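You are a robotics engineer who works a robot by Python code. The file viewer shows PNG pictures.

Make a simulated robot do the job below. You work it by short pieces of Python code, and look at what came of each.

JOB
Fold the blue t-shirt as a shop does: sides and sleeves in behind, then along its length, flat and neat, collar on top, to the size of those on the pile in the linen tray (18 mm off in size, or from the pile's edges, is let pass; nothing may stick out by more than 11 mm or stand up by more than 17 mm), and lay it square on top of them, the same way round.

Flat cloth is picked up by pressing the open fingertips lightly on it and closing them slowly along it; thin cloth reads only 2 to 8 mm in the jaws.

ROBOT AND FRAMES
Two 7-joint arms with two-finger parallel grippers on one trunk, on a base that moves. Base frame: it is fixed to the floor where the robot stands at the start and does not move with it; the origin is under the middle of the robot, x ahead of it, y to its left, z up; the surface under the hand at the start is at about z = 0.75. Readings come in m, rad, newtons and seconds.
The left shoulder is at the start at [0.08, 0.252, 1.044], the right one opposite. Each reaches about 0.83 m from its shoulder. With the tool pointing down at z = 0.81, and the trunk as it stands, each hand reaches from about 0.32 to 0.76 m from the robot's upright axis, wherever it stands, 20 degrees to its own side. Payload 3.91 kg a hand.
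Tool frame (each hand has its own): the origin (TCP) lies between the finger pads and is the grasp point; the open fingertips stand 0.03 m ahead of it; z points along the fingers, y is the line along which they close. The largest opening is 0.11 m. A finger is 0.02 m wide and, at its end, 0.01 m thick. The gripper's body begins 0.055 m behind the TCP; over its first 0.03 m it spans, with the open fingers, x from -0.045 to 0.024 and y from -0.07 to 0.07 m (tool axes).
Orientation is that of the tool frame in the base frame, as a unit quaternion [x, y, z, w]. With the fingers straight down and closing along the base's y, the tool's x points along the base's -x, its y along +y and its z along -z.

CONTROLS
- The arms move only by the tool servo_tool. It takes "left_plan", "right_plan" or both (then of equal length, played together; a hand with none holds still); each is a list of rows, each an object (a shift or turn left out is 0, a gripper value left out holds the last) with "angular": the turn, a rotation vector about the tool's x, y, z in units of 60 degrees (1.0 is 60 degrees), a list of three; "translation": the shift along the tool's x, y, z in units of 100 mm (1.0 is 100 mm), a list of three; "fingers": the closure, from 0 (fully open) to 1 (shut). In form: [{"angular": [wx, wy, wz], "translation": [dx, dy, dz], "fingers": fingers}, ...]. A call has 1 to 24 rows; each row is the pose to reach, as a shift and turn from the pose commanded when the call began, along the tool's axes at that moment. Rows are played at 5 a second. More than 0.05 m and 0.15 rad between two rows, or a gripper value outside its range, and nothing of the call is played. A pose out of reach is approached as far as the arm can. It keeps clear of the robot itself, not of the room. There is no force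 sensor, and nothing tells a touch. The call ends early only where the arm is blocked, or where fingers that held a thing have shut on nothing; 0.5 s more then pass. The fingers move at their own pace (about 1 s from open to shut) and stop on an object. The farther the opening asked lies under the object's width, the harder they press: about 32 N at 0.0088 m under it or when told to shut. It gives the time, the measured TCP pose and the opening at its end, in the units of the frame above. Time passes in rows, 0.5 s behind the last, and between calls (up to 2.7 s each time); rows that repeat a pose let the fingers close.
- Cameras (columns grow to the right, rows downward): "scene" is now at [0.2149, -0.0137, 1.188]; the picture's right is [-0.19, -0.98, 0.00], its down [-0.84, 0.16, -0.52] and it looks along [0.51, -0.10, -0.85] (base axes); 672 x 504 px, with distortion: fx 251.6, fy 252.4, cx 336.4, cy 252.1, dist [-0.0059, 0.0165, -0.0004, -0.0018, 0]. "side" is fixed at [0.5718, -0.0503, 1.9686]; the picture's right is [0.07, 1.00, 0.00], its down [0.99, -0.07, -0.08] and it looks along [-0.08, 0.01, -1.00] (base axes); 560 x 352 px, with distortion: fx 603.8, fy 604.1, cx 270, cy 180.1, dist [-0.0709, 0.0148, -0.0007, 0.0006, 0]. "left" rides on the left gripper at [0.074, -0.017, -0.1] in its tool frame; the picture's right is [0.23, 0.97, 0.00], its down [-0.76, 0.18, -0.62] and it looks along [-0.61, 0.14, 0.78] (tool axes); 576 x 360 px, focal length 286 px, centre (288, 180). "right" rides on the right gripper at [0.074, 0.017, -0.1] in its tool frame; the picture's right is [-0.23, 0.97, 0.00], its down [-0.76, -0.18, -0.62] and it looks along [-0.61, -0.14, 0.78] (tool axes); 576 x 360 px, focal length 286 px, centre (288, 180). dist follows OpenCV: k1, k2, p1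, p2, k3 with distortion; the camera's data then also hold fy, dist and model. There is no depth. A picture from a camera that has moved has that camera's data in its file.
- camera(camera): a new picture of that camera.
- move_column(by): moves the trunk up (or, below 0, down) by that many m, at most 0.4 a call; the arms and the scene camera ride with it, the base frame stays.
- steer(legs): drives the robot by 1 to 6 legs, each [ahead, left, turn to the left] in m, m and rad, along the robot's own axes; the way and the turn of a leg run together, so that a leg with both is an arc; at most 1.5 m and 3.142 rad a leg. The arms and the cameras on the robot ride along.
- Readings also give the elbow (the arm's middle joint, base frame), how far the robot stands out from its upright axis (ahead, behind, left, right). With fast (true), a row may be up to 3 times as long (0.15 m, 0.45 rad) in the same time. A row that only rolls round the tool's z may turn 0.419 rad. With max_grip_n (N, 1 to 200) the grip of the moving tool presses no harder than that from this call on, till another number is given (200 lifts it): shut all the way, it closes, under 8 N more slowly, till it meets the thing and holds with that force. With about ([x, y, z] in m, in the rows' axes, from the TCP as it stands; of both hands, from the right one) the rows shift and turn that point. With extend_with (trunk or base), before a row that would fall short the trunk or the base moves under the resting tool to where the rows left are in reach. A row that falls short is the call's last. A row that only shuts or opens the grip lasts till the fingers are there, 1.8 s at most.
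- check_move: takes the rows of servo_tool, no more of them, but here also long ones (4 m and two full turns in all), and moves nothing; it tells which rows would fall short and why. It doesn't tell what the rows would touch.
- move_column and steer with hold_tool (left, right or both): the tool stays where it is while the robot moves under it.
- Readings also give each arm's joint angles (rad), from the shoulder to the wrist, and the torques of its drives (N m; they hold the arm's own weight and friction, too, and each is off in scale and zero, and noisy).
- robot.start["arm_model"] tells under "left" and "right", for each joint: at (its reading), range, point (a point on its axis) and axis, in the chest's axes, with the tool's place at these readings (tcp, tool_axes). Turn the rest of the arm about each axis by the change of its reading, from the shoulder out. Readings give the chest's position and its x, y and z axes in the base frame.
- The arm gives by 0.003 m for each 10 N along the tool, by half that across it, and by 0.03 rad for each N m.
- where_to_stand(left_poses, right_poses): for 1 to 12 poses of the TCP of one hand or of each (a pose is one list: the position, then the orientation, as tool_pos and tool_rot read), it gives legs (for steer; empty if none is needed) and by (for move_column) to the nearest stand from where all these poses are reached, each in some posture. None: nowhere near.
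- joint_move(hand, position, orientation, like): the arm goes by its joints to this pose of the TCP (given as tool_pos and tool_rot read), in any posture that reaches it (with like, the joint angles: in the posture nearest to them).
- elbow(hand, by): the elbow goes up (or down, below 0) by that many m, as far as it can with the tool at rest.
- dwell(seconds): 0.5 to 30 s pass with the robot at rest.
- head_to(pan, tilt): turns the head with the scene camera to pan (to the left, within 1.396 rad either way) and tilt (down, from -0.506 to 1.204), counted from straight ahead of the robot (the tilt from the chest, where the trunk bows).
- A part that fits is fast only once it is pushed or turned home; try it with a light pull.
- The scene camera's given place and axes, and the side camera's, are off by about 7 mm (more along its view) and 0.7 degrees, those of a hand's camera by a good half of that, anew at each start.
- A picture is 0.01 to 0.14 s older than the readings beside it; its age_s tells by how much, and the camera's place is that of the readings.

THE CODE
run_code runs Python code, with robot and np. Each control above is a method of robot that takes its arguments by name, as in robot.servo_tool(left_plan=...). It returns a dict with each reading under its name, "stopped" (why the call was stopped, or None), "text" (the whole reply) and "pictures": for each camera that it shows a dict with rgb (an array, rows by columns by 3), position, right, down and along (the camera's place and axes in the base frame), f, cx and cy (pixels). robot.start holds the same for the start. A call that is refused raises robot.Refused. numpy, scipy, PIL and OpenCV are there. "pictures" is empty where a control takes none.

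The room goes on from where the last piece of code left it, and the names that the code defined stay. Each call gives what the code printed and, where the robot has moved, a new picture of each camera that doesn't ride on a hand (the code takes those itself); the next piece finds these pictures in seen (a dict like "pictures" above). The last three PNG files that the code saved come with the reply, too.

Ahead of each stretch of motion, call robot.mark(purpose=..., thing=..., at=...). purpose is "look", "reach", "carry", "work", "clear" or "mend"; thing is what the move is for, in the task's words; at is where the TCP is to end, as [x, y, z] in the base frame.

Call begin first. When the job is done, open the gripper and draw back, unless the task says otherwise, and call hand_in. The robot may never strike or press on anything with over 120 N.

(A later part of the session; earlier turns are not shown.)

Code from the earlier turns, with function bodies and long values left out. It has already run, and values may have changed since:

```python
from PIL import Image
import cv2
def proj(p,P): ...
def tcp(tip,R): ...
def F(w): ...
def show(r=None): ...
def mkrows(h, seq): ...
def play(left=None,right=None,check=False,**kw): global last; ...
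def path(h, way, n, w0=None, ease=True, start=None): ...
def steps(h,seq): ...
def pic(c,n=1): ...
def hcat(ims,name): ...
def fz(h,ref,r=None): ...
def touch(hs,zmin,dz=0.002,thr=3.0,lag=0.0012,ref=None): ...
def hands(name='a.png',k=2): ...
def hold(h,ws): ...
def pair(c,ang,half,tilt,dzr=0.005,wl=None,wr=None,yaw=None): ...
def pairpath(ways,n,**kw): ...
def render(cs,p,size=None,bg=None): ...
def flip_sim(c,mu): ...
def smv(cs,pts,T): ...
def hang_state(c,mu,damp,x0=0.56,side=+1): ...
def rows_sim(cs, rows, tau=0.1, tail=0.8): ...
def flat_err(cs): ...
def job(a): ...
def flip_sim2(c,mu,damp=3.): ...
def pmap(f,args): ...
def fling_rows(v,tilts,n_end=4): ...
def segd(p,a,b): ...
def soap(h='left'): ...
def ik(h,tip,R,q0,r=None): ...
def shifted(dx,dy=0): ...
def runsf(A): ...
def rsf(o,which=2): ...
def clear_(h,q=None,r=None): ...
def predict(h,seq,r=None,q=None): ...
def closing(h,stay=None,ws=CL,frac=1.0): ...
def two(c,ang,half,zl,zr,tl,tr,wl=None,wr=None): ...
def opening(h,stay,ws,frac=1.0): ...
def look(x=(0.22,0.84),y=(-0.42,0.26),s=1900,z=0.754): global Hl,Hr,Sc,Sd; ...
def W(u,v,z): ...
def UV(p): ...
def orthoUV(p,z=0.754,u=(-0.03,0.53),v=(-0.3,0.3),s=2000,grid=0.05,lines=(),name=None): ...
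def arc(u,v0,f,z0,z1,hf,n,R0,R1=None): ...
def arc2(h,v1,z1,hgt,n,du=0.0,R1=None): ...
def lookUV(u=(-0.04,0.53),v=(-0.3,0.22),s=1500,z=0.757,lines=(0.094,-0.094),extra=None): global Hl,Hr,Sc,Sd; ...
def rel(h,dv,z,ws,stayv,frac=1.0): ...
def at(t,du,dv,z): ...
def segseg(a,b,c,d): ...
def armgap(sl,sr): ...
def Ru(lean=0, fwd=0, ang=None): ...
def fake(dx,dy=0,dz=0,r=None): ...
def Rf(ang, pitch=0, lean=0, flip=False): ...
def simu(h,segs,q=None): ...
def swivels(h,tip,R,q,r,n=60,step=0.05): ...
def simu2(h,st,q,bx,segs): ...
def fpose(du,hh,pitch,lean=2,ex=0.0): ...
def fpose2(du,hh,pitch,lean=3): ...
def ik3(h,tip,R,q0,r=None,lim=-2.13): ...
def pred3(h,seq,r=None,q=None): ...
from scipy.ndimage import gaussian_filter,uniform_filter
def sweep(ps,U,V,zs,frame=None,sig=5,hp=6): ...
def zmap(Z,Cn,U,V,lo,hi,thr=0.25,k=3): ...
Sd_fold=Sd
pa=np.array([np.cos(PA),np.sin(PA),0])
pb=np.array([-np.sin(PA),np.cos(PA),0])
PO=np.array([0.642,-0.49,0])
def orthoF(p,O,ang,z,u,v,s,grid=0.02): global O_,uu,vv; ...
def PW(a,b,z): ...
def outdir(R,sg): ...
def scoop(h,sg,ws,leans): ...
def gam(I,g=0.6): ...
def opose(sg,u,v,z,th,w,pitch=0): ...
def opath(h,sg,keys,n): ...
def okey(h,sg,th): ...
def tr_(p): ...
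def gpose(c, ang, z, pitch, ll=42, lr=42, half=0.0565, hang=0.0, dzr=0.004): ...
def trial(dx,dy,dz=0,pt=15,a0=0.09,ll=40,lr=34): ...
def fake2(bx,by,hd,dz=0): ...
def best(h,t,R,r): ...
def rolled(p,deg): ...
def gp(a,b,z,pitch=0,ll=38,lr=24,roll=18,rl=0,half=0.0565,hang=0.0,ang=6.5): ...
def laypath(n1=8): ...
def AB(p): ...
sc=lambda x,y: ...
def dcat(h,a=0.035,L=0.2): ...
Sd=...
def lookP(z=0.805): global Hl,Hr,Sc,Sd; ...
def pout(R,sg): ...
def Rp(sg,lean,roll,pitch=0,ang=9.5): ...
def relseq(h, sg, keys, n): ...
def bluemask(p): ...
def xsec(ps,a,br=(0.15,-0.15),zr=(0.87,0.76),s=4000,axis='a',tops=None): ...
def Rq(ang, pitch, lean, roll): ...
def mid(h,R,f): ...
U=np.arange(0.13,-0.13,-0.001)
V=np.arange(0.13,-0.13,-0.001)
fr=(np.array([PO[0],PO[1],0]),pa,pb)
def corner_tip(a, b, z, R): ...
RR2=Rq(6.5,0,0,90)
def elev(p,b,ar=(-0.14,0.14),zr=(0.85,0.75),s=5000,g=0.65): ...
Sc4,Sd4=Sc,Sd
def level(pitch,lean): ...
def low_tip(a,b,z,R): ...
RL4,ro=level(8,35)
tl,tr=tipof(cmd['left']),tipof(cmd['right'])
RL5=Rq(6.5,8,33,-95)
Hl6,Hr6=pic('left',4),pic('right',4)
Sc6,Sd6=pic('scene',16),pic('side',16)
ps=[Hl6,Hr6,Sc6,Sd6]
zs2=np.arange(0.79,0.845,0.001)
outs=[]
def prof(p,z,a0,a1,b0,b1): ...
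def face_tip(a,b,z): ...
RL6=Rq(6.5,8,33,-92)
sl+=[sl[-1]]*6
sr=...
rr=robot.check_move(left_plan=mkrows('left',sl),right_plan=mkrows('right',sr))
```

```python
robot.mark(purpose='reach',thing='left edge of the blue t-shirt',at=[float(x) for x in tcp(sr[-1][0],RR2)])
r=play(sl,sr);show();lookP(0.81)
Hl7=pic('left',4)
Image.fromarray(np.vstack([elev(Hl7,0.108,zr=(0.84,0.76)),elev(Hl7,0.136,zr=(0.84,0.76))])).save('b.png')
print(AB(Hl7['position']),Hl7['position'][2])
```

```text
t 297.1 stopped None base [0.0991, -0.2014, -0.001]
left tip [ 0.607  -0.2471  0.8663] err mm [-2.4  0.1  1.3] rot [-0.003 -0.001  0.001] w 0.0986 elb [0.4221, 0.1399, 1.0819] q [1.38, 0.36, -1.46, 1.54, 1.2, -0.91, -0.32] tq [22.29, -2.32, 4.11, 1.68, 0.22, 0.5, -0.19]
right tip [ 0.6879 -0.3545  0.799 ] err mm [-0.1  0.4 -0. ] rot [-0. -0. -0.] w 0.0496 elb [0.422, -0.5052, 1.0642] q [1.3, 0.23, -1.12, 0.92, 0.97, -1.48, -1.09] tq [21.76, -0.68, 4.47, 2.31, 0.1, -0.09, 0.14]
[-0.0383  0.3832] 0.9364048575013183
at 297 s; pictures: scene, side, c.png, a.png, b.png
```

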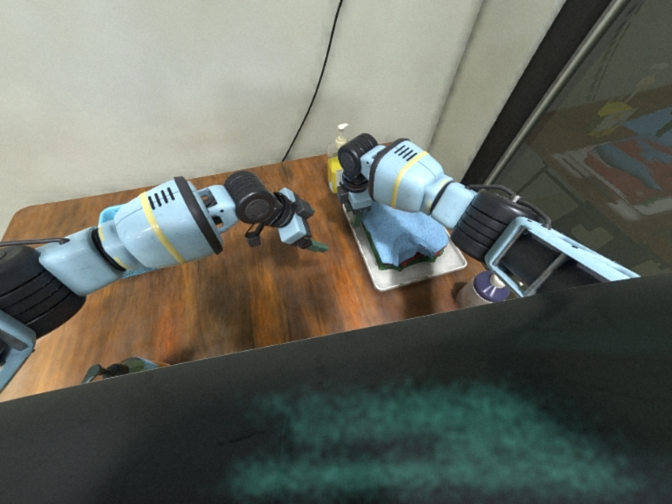

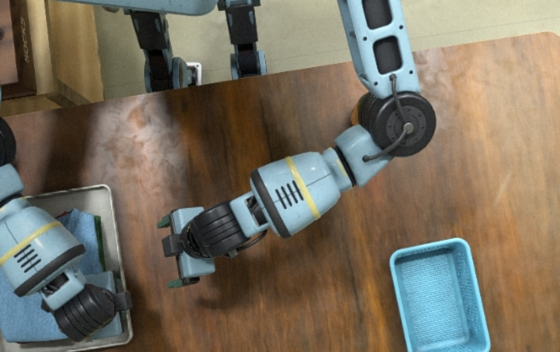

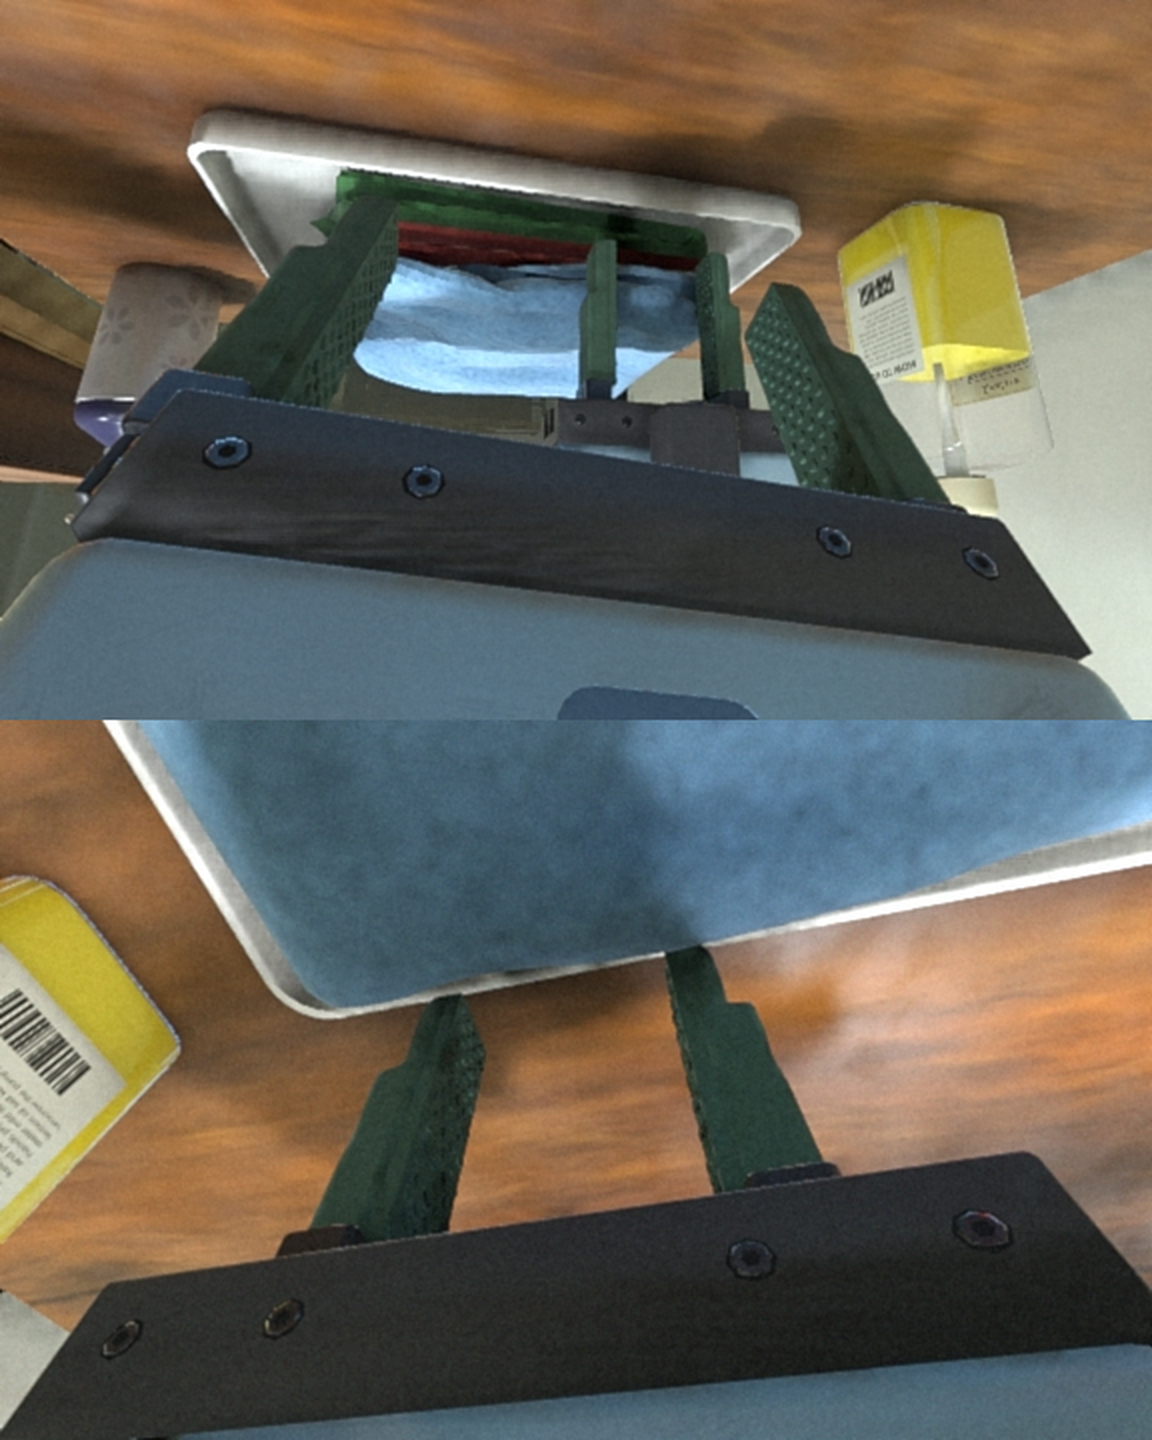

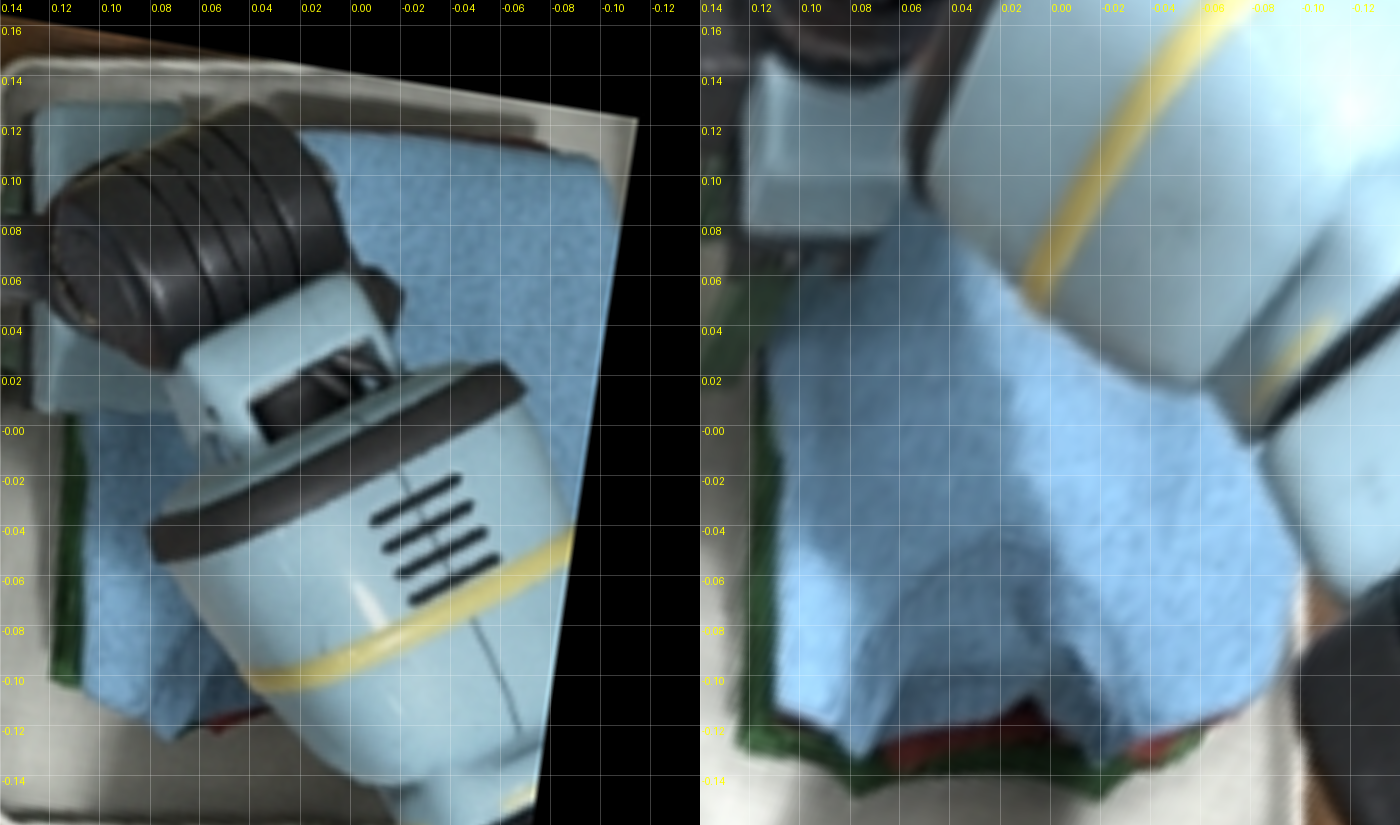

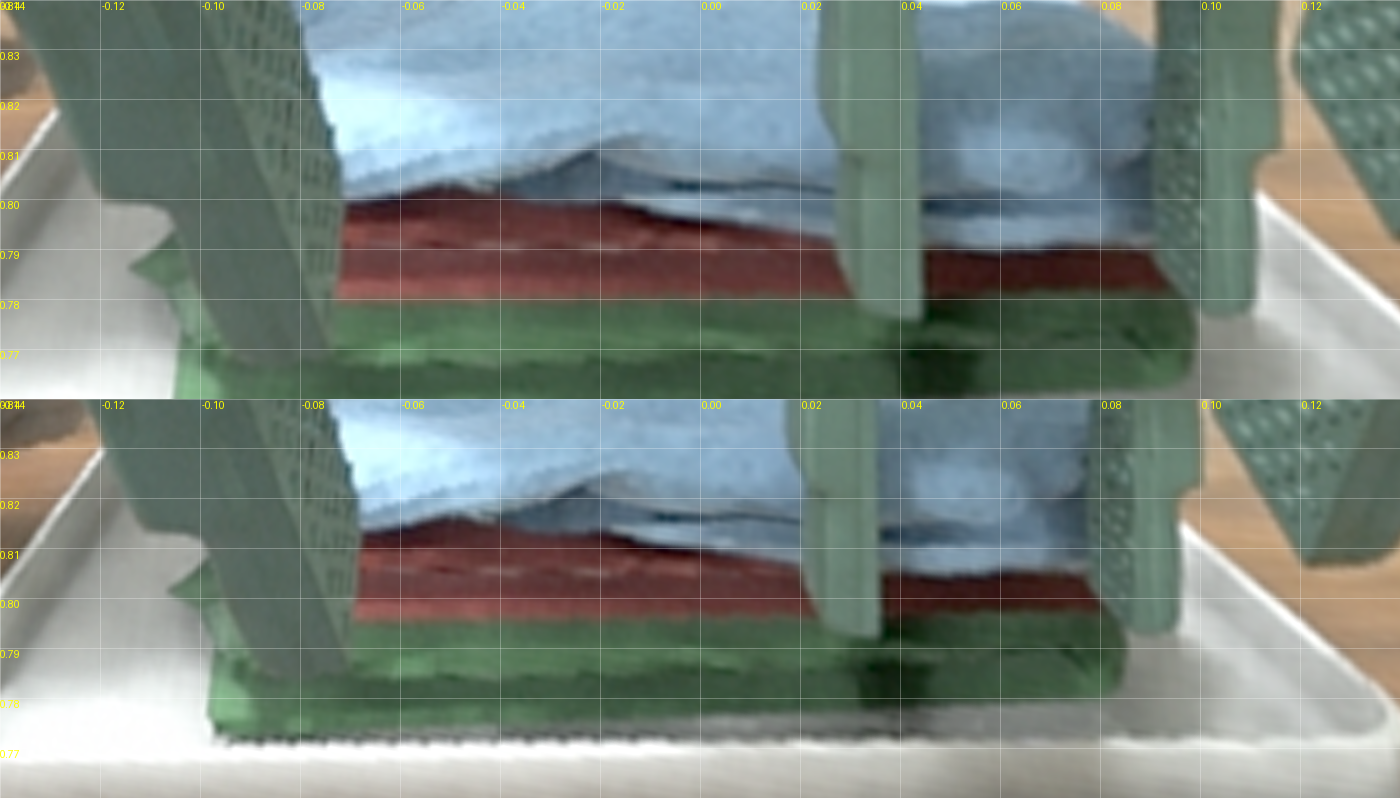

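```python
SdA=pic('side',4)
sr=path('right',[(face_tip(0.061,0.110,0.7975),RR2,None),(face_tip(0.061,0.089,0.7975),RR2,None)],6)
robot.mark(purpose='work',thing='square the left edge of the blue t-shirt',at=[float(x) for x in tcp(sr[-1][0],RR2)])
r=play(right=sr);show();lookP(0.81)
Hl8=pic('left',4)
Image.fromarray(np.vstack([elev(Hl8,0.09,zr=(0.85,0.76)),elev(Hl7,0.09,zr=(0.85,0.76))])).save('b.png')
hcat([orthoF(p,PO,6.5,0.81,(-0.17,0.17),(-0.12,0.16),2500) for p in (SdA,Sd)],'a.png')
```

```text
t 298.8 stopped None base [0.0991, -0.2014, -0.001]
left tip [ 0.607  -0.2468  0.866 ] err mm [-2.4  0.4  1. ] rot [-0.003 -0.001  0.001] w 0.0986 elb [0.4221, 0.1399, 1.0819] q [1.38, 0.36, -1.46, 1.54, 1.2, -0.91, -0.32] tq [22.97, -2.07, 4.58, 1.61, 0.21, 0.51, -0.08]
right tip [ 0.6912 -0.3838  0.7979] err mm [-0.2  0.8  0.4] rot [ 0.003  0.    -0.   ] w 0.0496 elb [0.4191, -0.521, 1.0641] q [1.3, 0.28, -1.1, 0.93, 0.98, -1.47, -1.14] tq [20.82, 0.84, 3.91, 2.03, -0.05, -0.42, 0.14]
at 299 s; pictures: scene, side, c.png, b.png, a.png
```

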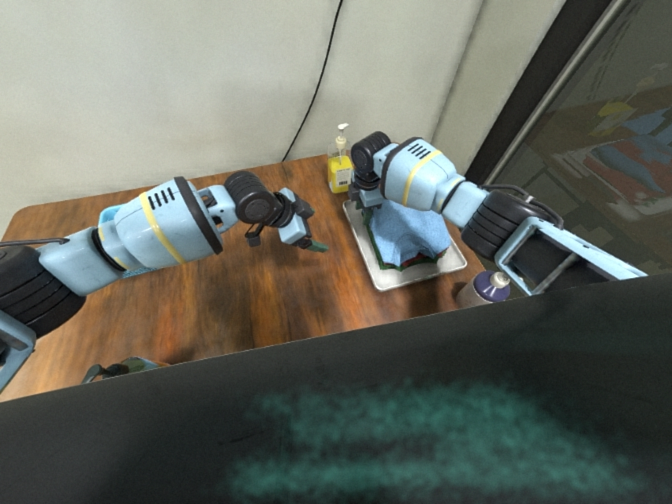

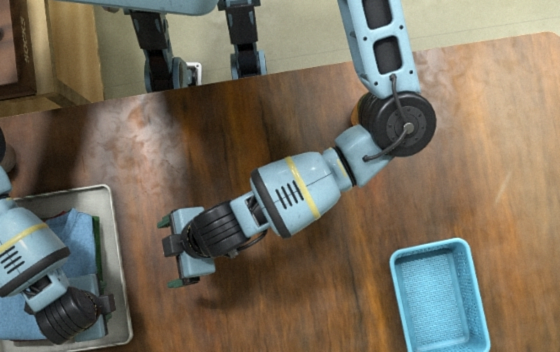

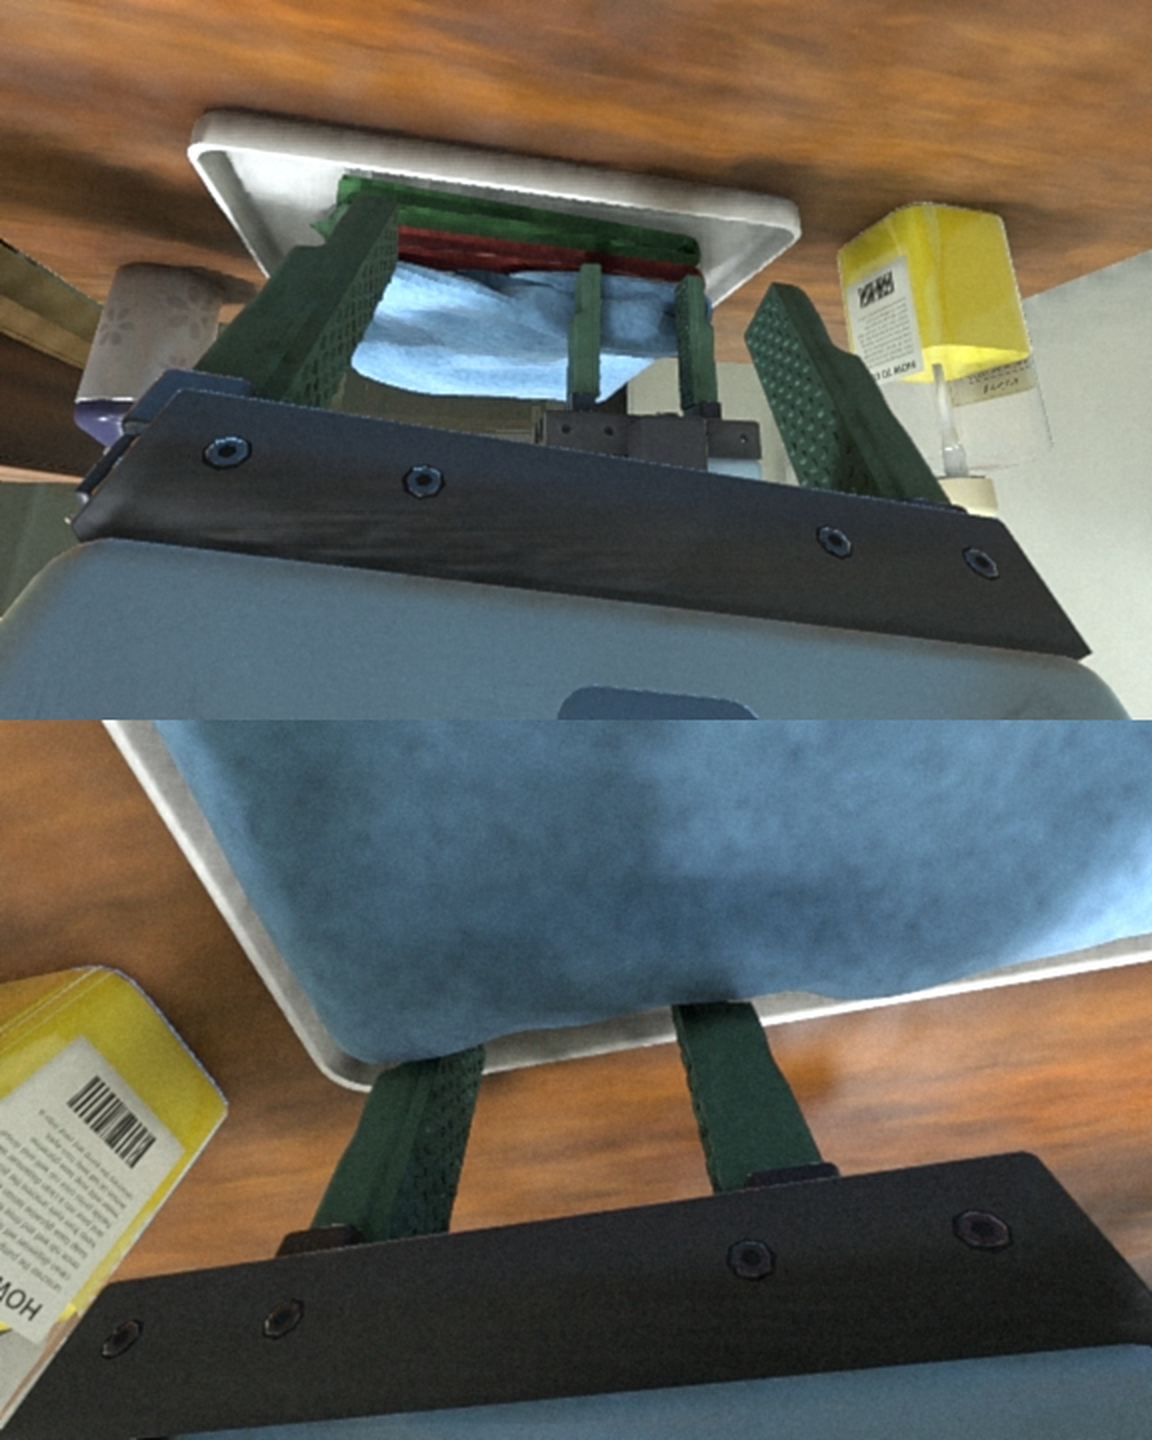

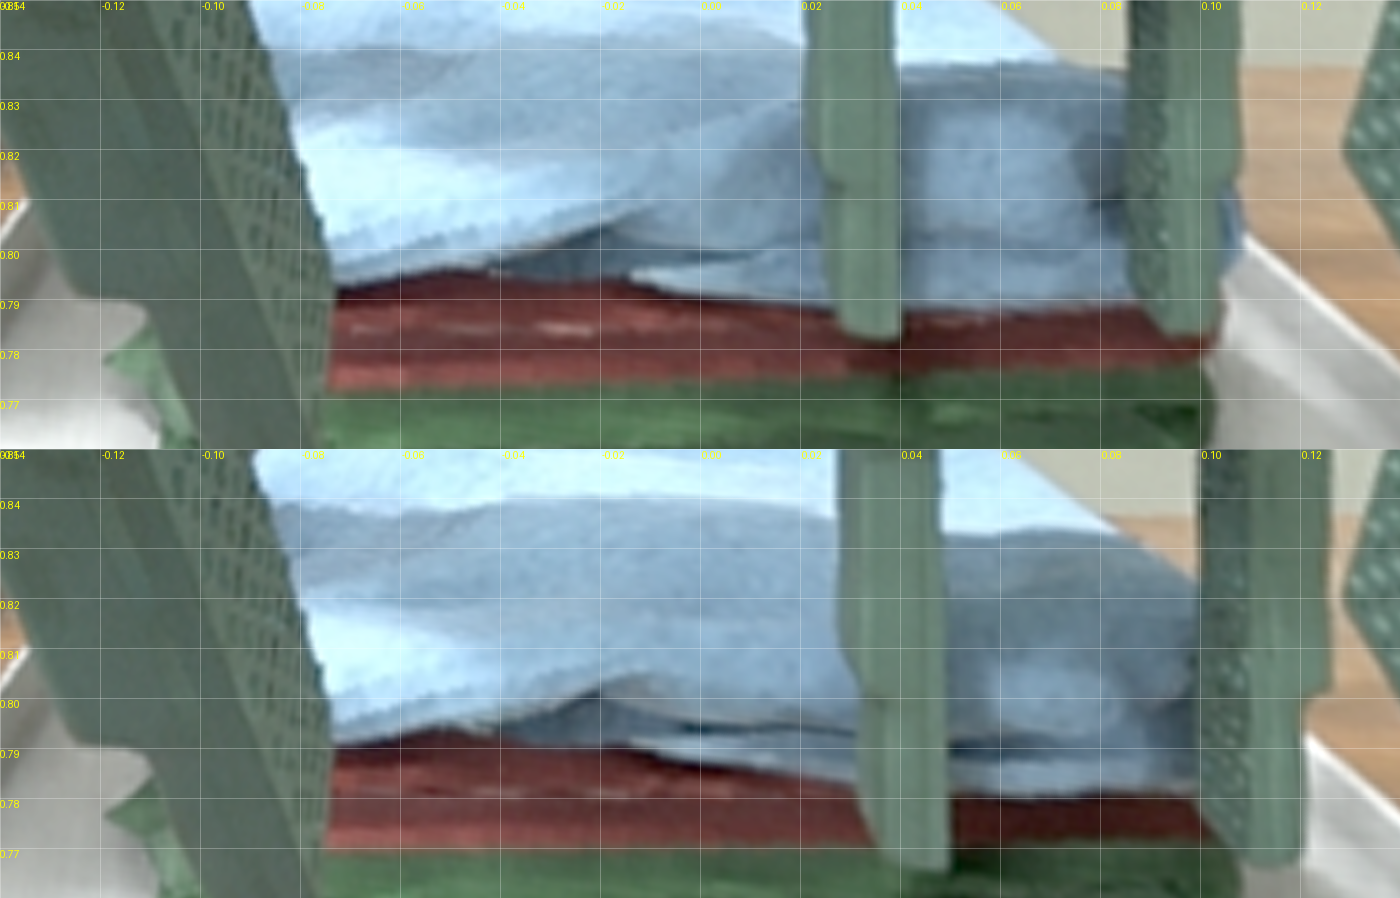

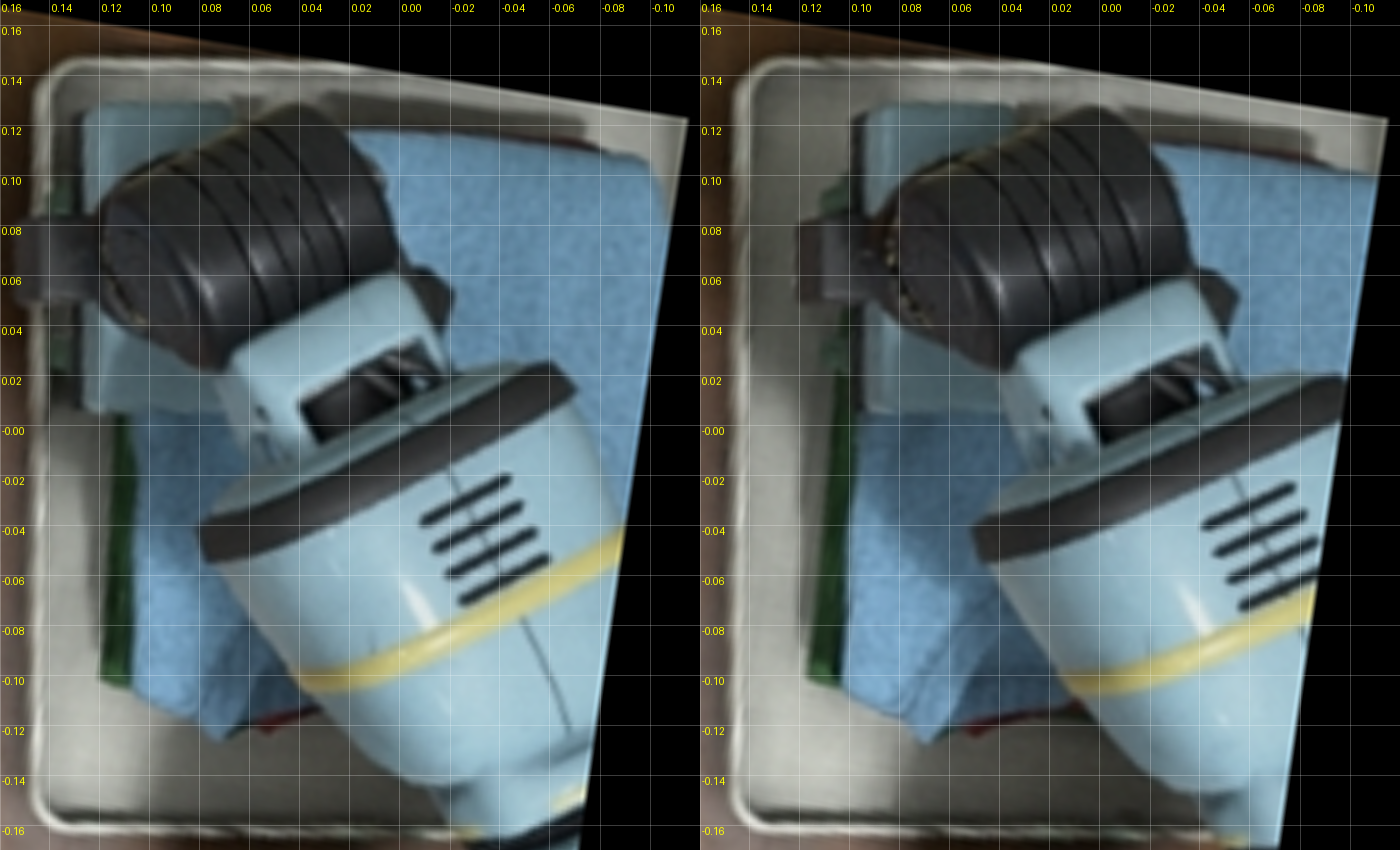

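```python
sr=path('right',[(face_tip(0.061,0.112,0.800),RR2,0.05),(face_tip(0.058,0.112,0.845),RR2,0.055),(PW(0.035,0.03,0.895),RR2,0.07),(PW(0.0,-0.09,0.90),RR2,0.085)],16)
print(steps('right',sr),pred3('right',sr))
robot.mark(purpose='clear',thing='left edge of the blue t-shirt',at=[float(x) for x in tcp(sr[-1][0],RR2)])
r=play(right=sr);show();lookP(0.812)
Hl9,Hr9=pic('left',4),pic('right',4);Sc9,Sd9=pic('scene',16),pic('side',16)
```

```text
(np.float64(0.03), 0.0) ([0.164, 0.166, 0.166, 0.168, 0.169, 0.167, 0.164, 0.163, 0.164, 0.166, 0.168, 0.17, 0.172, 0.175, 0.178, 0.181], array([ 0.358, -0.671,  1.106]), array([ 1.3 ,  0.78, -0.96,  1.31,  1.15, -1.66, -1.29]), np.float64(0.0002))
t 302.8 stopped None base [0.0991, -0.2014, -0.001]
left tip [ 0.607  -0.247   0.8661] err mm [-2.4  0.2  1.1] rot [-0.003 -0.001  0.001] w 0.0986 elb [0.4221, 0.1399, 1.0819] q [1.38, 0.36, -1.46, 1.54, 1.2, -0.91, -0.32] tq [22.92, -2.52, 4.42, 1.84, 0.17, 0.41, -0.12]
right tip [ 0.6518 -0.5795  0.9006] err mm [-0.5  0.   0.6] rot [-0.003 -0.003 -0.   ] w 0.0835 elb [0.3571, -0.6721, 1.106] q [1.29, 0.78, -0.96, 1.32, 1.14, -1.66, -1.29] tq [18.28, 3.78, 6.51, 1.33, 0.08, -0.1, 0.18]
at 303 s; pictures: scene, side, c.png, b.png, a.png
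```

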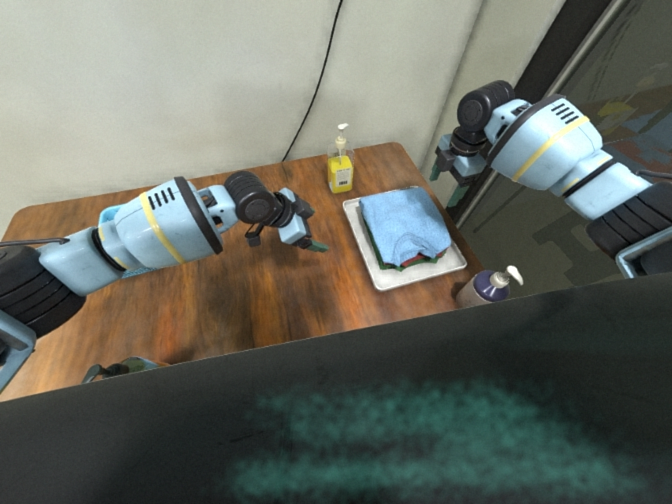

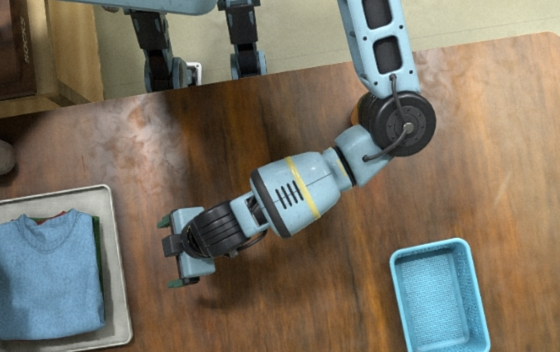

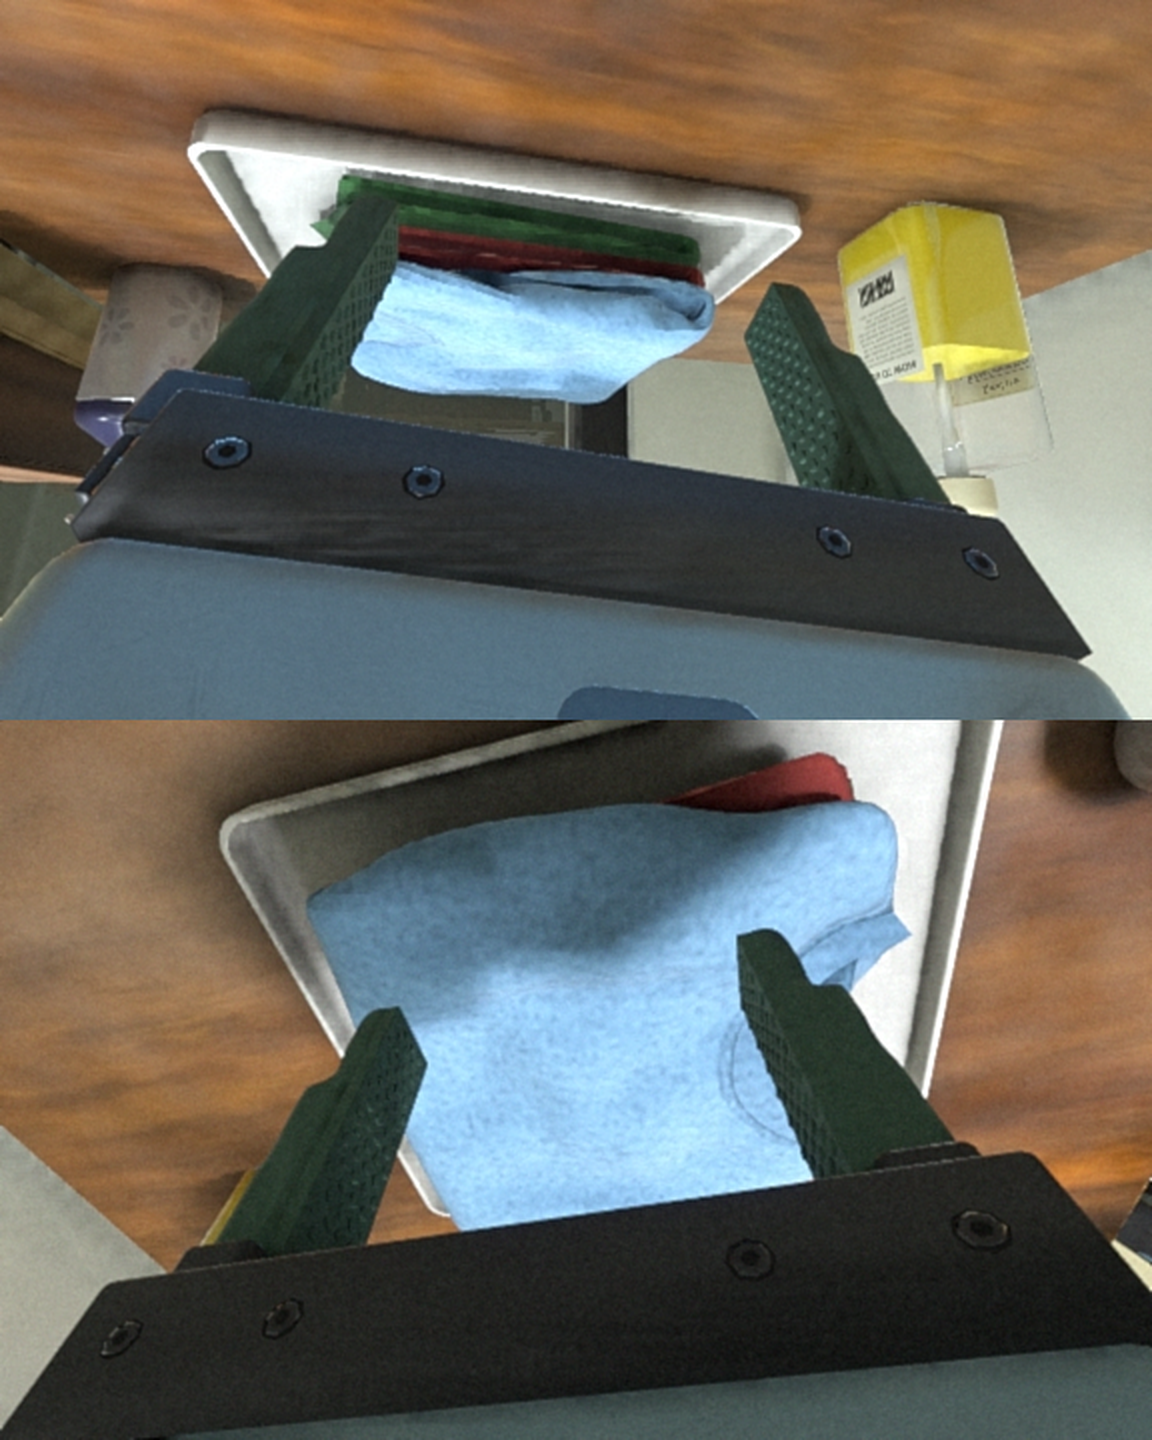

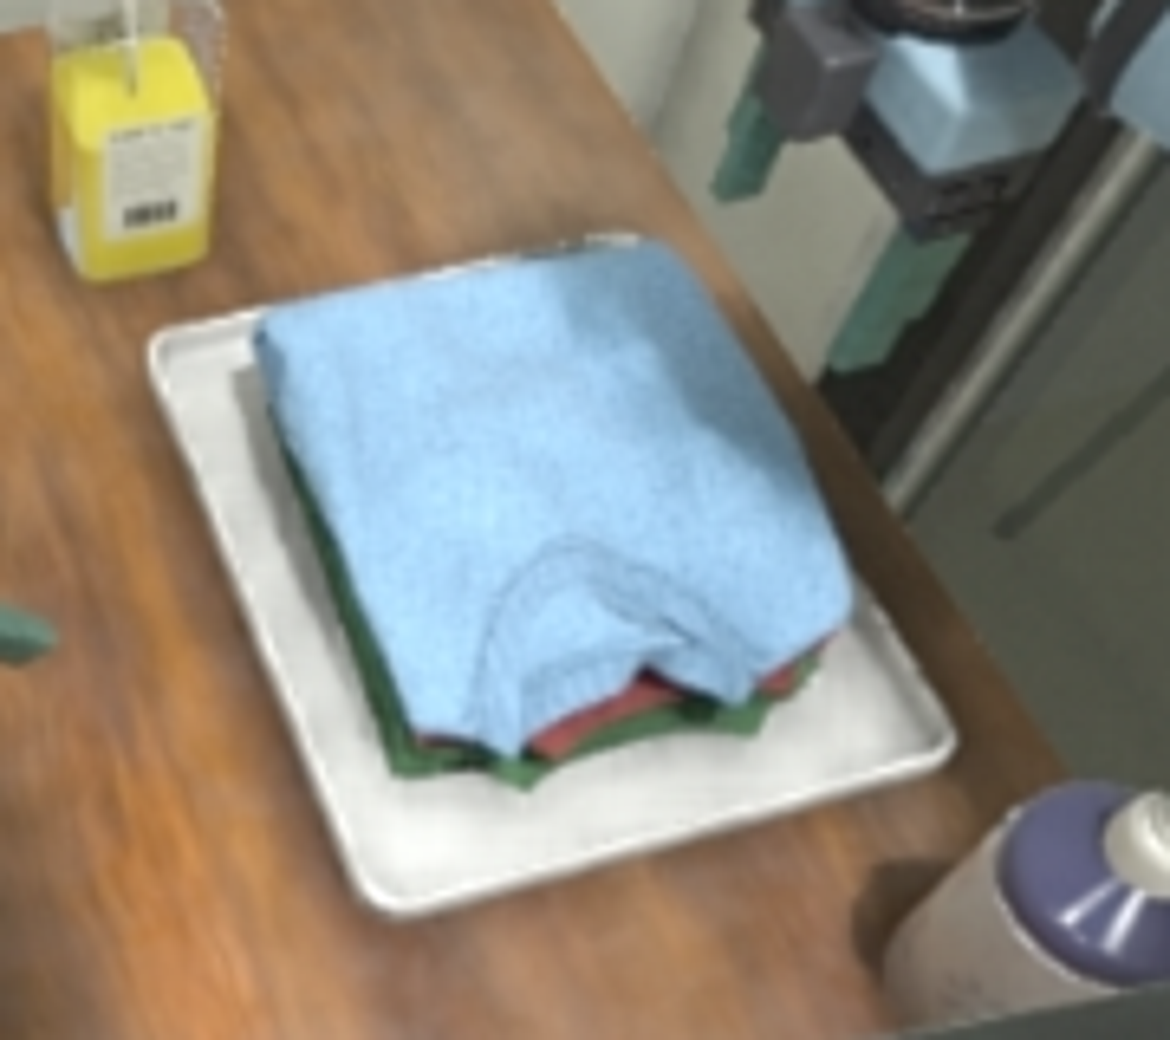

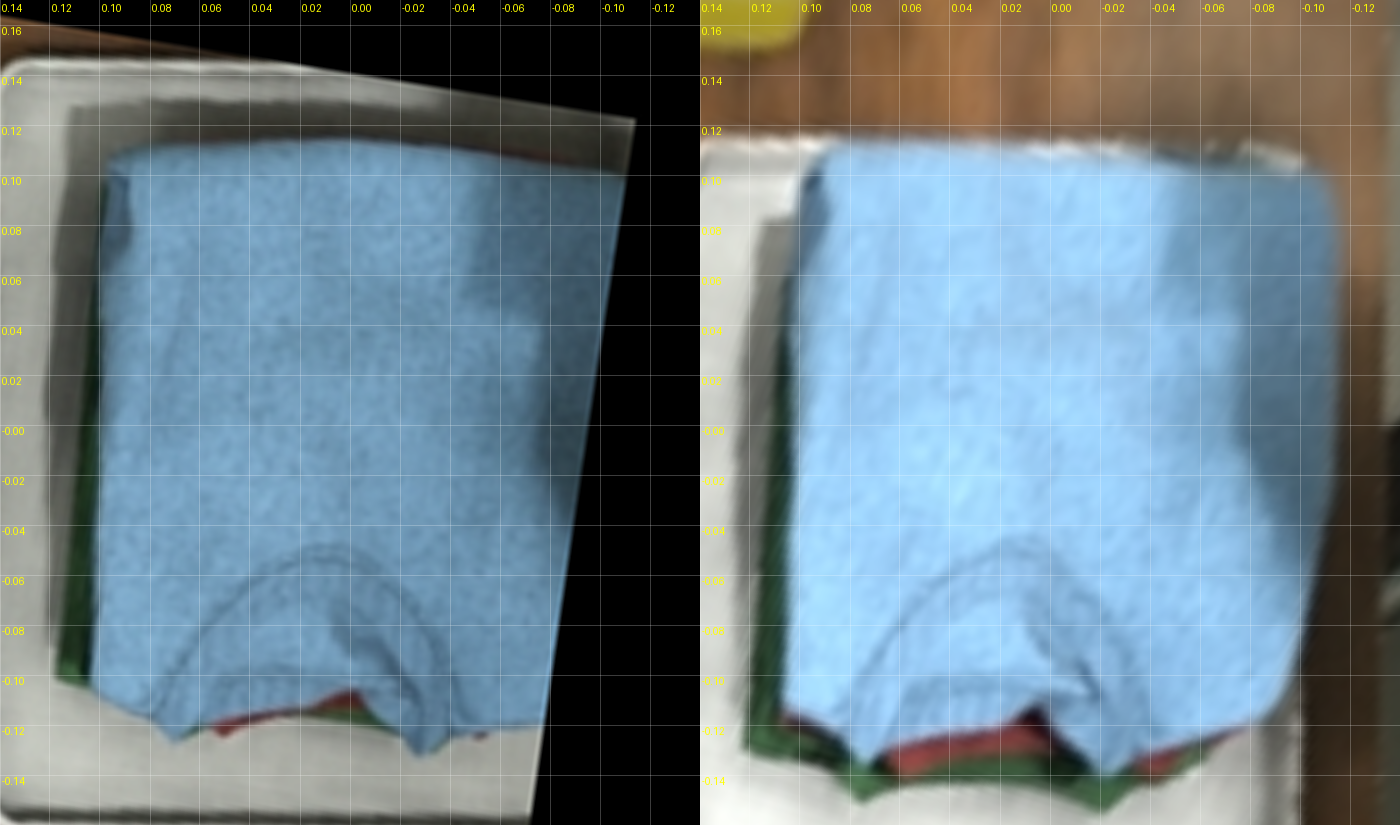

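```python
def edgepts(p,z,As,b0,b1,ch,sign,w=0.004):
    out=[]
    for a in As:
        B,I=prof(p,z,a-w,a+w+1e-6,b0,b1);v=I@np.array(ch,float);g=np.gradient(gaussian_filter(v,1.5))*sign;out.append(B[g.argmax()])
    return np.array(out)
As=np.arange(-0.09,0.01,0.01)
for nm,p in (('fold',Sd_fold),('4',Sd4),('6',Sd6),('9',Sd9)):
    e=edgepts(p,0.76,As,0.088,0.118,(1,0,1),1);c=np.polyfit(As,e,1);print(nm,e.round(4),'slope deg',np.degrees(c[0]).round(2),'b(0)',c[1].round(4))
hcat([orthoF(dict(p,rgb=gam(p['rgb'],0.6)),PO,6.5,0.785,(-0.15,0.14),(-0.13,0.14),2500) for p in (Sd_fold,Sd9)],'a.png')
ps=[Hl9,Hr9,Sc9,Sd9]
Image.fromarray(np.vstack([xsec(ps,a,br=(0.14,-0.14),zr=(0.84,0.78)) for a in (0.09,0.06,0.03,0.0,-0.03,-0.085)])).save('b.png')
Image.fromarray(np.vstack([elev(Hl9,-0.09,zr=(0.85,0.78)),elev(Hl9,0.09,zr=(0.85,0.76))])).save('c.png')
```

```text
fold [0.108  0.1075 0.1065 0.106  0.105  0.1045 0.104  0.1035 0.1025 0.102 ] slope deg -3.84 b(0) 0.1019
4 [0.1085 0.1075 0.107  0.1065 0.106  0.115  0.105  0.104  0.1035 0.103 ] slope deg -3.06 b(0) 0.1042
6 [0.105  0.1045 0.104  0.103  0.1025 0.113  0.1015 0.101  0.1005 0.1   ] slope deg -2.85 b(0) 0.1013
9 [0.102  0.1005 0.107  0.0985 0.0975 0.0965 0.107  0.1065 0.1055 0.1075] slope deg 3.7 b(0) 0.1058
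at 303 s; pictures: a.png, b.png, c.png
```

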